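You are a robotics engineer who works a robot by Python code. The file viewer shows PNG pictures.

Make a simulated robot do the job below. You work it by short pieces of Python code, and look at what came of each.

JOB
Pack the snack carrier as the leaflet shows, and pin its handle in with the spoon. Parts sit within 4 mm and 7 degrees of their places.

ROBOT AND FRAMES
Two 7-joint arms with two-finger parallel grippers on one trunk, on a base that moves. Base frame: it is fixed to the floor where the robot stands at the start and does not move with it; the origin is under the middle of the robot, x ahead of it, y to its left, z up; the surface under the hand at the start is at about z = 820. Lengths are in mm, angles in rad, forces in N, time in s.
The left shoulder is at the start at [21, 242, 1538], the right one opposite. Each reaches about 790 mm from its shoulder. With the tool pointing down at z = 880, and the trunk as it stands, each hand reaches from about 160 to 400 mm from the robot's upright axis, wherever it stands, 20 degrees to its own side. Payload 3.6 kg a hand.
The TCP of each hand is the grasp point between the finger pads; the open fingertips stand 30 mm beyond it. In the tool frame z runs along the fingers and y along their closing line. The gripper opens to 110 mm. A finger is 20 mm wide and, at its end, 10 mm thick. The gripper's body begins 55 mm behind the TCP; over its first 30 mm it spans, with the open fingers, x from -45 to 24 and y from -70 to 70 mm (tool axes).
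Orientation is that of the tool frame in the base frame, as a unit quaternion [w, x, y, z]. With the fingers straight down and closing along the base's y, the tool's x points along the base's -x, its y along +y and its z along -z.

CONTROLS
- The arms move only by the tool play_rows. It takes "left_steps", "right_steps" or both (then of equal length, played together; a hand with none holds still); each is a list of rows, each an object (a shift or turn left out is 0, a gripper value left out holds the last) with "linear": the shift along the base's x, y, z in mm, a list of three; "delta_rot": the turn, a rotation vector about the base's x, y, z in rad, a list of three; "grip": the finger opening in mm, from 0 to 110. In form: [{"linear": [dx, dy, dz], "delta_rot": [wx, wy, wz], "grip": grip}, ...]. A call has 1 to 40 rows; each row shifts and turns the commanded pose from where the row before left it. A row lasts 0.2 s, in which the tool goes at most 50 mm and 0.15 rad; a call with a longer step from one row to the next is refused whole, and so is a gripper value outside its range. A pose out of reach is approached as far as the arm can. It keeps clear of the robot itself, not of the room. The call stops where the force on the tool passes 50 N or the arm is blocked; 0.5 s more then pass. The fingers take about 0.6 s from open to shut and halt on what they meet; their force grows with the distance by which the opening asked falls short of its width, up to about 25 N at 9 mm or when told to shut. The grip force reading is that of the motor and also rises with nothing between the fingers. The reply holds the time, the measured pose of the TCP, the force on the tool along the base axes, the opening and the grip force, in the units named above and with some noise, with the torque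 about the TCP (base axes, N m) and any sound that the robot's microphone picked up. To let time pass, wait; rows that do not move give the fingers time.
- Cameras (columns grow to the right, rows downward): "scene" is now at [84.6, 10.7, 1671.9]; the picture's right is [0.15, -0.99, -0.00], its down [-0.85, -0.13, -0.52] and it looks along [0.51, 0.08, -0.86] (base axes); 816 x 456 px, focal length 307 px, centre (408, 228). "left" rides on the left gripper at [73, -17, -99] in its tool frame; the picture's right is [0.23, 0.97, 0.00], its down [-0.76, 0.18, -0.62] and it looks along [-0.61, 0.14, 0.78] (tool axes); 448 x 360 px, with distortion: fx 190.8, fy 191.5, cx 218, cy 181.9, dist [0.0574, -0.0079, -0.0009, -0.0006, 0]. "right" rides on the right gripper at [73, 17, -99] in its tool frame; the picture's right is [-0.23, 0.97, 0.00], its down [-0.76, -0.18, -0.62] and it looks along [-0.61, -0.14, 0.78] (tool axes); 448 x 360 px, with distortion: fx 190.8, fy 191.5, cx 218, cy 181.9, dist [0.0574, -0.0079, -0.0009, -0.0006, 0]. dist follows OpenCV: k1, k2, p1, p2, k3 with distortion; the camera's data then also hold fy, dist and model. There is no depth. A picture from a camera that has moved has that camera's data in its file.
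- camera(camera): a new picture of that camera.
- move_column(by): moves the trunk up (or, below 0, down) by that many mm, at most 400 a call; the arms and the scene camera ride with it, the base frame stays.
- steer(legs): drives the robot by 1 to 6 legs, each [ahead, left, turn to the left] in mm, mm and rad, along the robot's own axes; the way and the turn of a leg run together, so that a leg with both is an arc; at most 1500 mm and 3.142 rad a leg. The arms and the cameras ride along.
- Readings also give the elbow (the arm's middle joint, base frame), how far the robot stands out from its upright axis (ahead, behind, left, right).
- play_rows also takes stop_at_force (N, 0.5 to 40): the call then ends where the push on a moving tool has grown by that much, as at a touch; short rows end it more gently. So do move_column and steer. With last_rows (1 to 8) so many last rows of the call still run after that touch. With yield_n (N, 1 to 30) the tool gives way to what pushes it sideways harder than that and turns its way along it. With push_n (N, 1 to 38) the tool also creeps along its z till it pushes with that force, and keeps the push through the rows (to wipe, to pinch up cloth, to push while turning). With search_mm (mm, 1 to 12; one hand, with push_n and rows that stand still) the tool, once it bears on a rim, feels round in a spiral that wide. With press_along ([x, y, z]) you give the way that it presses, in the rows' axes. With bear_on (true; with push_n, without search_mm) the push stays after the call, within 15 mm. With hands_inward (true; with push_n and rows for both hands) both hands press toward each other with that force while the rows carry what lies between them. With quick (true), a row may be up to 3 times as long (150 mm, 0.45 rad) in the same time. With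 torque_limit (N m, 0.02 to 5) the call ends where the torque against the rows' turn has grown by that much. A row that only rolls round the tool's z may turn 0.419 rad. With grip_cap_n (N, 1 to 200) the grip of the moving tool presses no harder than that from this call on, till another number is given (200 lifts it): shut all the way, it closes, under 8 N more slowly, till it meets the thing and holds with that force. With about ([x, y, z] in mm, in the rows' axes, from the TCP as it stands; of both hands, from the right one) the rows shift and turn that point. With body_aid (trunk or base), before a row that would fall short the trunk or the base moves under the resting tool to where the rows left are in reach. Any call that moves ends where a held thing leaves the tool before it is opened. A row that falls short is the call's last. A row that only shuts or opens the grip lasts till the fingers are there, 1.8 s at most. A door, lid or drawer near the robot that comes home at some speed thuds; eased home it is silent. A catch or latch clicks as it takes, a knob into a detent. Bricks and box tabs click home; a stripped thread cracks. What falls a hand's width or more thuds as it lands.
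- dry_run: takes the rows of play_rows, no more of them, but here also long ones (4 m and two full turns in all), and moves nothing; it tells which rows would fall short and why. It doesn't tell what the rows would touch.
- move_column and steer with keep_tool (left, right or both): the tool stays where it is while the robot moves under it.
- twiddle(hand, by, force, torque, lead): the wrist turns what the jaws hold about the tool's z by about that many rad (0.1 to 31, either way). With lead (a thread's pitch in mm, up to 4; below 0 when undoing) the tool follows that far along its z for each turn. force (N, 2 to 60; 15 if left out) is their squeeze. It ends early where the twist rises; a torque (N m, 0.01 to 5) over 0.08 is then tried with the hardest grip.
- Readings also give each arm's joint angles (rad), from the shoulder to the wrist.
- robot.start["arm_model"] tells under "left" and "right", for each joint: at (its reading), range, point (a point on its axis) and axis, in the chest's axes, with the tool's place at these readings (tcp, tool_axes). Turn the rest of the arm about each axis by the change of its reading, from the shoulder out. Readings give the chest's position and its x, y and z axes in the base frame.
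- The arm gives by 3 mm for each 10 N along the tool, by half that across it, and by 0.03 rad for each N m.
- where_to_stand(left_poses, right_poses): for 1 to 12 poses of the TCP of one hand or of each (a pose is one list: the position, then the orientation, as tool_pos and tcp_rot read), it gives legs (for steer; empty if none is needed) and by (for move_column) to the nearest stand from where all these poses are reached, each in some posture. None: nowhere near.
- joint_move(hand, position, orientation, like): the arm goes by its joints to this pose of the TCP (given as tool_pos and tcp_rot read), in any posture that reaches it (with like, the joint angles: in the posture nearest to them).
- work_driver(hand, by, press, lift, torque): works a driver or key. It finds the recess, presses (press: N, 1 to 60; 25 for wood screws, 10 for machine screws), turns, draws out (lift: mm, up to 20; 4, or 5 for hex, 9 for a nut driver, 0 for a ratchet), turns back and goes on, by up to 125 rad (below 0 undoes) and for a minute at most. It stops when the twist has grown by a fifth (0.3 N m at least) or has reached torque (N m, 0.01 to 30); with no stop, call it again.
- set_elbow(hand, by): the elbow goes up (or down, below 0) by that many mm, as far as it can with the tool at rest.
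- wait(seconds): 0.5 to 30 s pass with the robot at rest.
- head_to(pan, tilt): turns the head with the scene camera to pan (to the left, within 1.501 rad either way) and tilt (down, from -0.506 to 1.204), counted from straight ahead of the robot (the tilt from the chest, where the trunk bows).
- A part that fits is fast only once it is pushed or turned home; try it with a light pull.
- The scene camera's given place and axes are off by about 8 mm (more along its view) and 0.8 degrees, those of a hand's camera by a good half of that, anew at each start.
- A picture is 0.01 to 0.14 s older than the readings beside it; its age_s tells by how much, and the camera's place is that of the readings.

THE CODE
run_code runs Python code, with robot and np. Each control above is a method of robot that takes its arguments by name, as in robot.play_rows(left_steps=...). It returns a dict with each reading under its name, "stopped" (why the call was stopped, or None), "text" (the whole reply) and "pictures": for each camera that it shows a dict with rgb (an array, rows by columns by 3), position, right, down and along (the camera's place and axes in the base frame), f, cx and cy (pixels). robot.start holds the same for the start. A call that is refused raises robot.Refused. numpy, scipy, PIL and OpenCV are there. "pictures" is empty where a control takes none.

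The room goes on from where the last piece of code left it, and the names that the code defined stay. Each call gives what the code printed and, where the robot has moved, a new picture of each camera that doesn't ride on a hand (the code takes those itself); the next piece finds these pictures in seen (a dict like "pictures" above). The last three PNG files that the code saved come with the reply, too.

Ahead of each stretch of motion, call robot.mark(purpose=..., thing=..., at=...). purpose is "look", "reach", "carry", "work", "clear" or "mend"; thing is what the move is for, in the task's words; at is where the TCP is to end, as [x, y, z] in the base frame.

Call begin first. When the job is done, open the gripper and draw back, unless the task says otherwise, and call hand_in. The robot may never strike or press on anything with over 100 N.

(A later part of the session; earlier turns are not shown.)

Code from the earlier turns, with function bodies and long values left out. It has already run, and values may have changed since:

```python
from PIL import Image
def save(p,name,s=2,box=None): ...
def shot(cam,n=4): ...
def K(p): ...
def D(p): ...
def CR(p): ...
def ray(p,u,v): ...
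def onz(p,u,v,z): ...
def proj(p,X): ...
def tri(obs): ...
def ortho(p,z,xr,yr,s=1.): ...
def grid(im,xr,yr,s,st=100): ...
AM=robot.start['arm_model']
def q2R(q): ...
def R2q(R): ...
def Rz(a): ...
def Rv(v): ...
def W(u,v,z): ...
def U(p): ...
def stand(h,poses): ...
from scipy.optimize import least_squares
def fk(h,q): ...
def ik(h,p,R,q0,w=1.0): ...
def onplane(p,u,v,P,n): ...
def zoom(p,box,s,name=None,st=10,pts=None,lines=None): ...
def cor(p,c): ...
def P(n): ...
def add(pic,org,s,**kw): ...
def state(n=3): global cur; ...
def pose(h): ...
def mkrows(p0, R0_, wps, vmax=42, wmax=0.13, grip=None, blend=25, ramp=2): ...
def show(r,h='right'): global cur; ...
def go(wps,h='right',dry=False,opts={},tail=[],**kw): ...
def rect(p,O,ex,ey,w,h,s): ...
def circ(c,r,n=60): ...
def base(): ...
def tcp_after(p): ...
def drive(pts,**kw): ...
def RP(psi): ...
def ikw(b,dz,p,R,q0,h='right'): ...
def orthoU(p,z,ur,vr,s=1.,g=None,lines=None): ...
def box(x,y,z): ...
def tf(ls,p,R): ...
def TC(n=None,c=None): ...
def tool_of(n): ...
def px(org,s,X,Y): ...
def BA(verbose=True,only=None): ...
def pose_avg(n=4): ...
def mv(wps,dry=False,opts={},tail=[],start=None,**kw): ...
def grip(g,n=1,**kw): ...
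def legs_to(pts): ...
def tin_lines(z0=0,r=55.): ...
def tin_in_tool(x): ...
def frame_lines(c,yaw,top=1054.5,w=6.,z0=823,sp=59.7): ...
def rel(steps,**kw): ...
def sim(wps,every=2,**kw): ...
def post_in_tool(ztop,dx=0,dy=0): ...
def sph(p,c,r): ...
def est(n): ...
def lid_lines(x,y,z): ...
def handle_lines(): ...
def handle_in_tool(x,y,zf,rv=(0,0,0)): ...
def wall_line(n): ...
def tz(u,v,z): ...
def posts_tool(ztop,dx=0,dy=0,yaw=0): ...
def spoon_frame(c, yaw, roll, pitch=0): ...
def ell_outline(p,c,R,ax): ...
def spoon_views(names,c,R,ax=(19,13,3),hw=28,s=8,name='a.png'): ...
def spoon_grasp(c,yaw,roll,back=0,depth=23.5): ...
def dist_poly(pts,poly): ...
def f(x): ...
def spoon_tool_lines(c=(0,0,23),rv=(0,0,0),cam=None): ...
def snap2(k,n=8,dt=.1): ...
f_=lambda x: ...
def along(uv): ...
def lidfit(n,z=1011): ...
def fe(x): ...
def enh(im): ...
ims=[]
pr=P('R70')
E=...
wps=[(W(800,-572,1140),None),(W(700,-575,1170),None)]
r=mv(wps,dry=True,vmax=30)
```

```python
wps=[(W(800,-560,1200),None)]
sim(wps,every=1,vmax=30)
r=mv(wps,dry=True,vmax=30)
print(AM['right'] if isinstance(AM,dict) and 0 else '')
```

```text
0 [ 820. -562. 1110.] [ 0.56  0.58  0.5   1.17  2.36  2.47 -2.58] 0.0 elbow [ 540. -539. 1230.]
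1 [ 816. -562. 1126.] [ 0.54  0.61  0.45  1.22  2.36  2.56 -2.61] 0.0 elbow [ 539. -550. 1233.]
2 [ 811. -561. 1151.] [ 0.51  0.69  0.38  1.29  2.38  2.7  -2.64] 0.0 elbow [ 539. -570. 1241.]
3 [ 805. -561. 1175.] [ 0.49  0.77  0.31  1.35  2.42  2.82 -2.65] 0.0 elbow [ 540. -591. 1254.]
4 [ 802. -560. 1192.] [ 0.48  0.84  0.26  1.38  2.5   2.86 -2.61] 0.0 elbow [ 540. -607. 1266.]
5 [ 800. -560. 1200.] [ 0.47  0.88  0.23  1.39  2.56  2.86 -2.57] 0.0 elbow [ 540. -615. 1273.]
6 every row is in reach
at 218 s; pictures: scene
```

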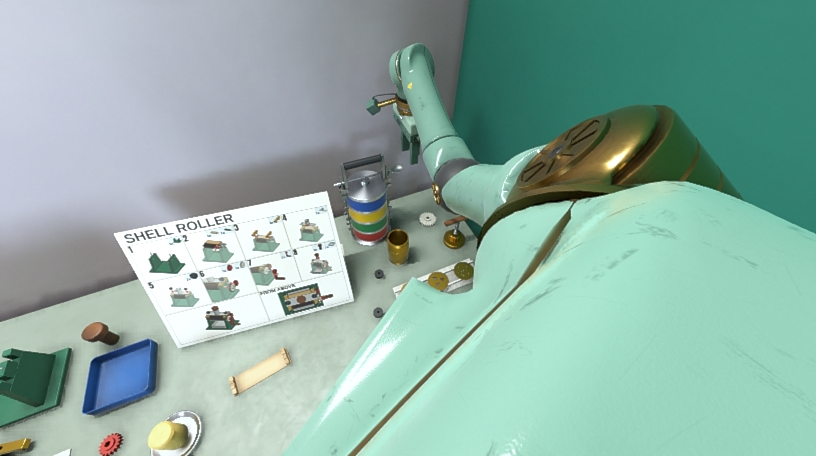

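```python
p,R=pose('right')
wps=[(W(815,-560,1215),Rv(W(0,-0.3,0))@R)]
sim(wps,every=1,vmax=30)
robot.mark(purpose='clear',thing='snack carrier',at=wps[0][0].tolist())
r=mv(wps,vmax=30)
snap2(71)
zoom(P('S71'),(310,140,430,260),8,'a.png',st=20)
zoom(P('R71'),(0,0,448,360),2,'b.png',st=50)
```

```text
0 [ 821. -562. 1111.] [ 0.55  0.56  0.52  1.19  2.37  2.45 -2.58] 0.0 elbow [ 538. -537. 1227.]
1 [ 820. -562. 1130.] [ 0.52  0.58  0.51  1.29  2.37  2.5  -2.59] 0.0 elbow [ 533. -544. 1224.]
2 [ 818. -561. 1158.] [ 0.48  0.6   0.51  1.42  2.37  2.56 -2.59] 0.0 elbow [ 528. -553. 1223.]
3 [ 817. -561. 1187.] [ 0.46  0.62  0.51  1.52  2.38  2.61 -2.6 ] 0.0 elbow [ 526. -562. 1223.]
4 [ 816. -560. 1206.] [ 0.45  0.64  0.52  1.59  2.38  2.64 -2.6 ] 0.0 elbow [ 525. -567. 1225.]
5 [ 815. -560. 1215.] [ 0.45  0.64  0.52  1.62  2.38  2.65 -2.59] 0.0 elbow [ 525. -570. 1226.]
stop None t 219.9 | tcp(uv) [ 815.2 -559.9 1215.1] rot [ 0.242 -0.223 -1.576] F [-0.2 -0.2 -0.6] M [-0.02  0.   -0.02] w 46.3 0.1 
 q [0.449, 0.642, 0.515, 1.614, 2.374, 2.656, -2.595] elbow [ 519. -568. 1230.]
  > right joints allow a turn about the tool's z of: [6.109, -0.698]
right sd [0. 0. 0.]
scene sd [0. 0. 0.]
tcp [ 815.311 -559.388 1215.42 ] xaxis [0.016 1.    0.013] zaxis [ 0.292  0.008 -0.956] tip [ 824.651 -394.248 1195.534]
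at 220 s; pictures: scene, a.png, b.png
```

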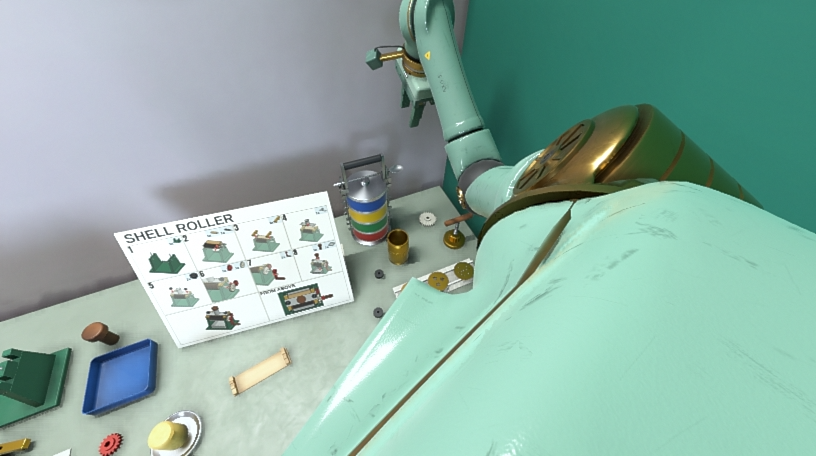

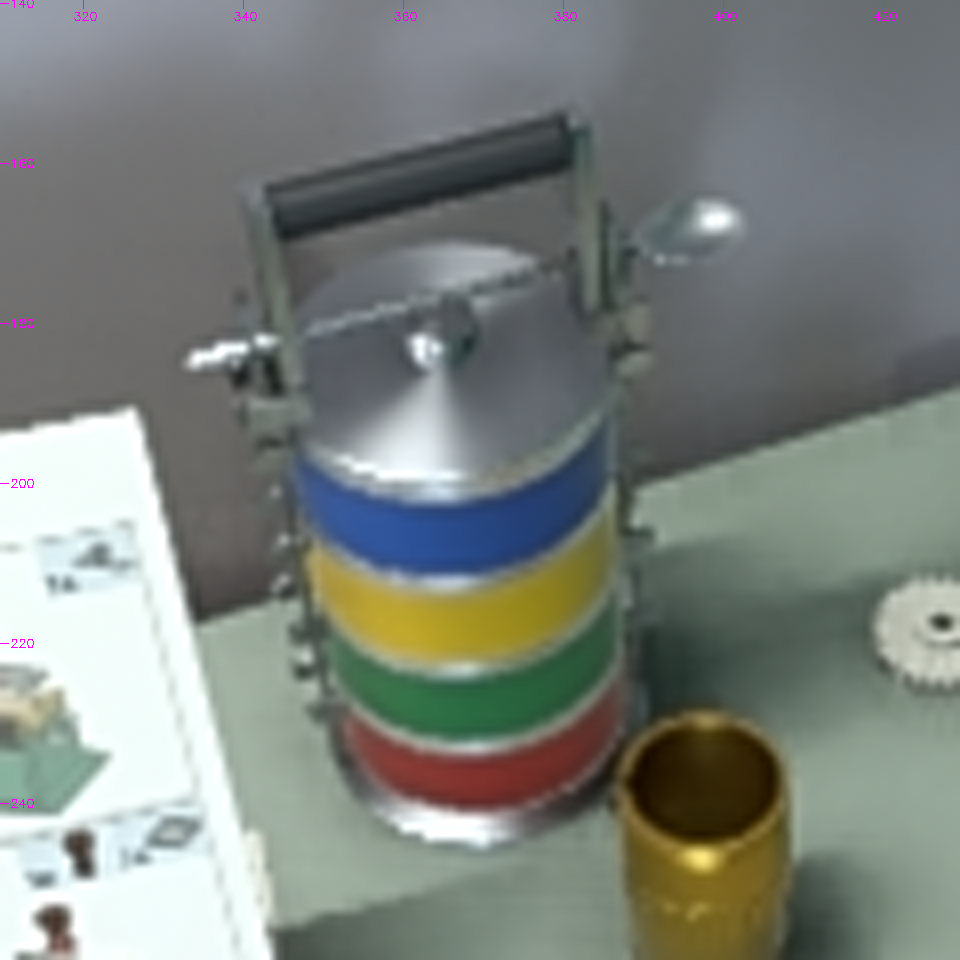

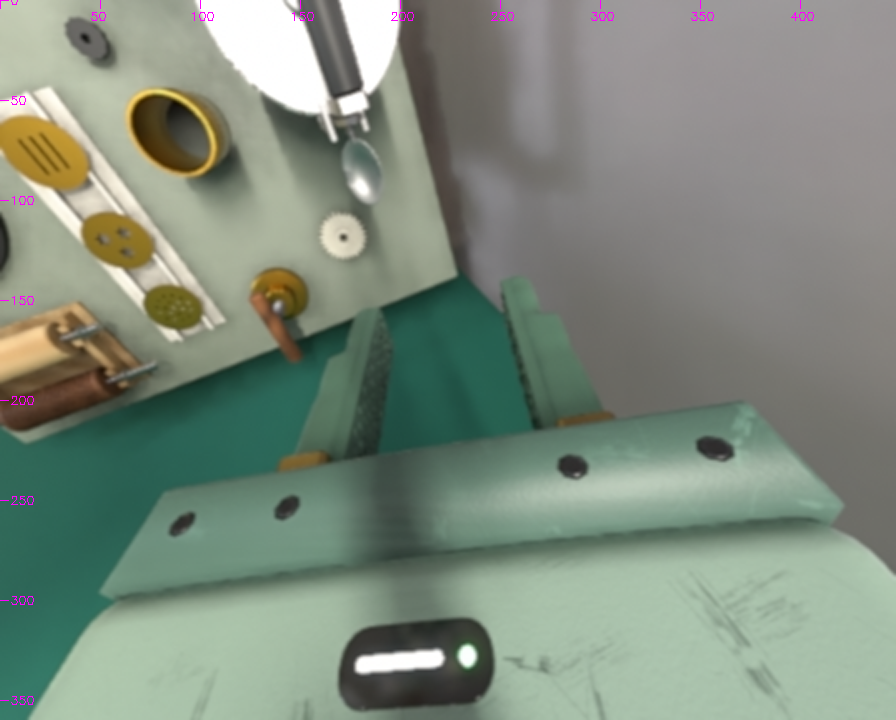

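Request:
hand_in()

```text
Handed in.
```

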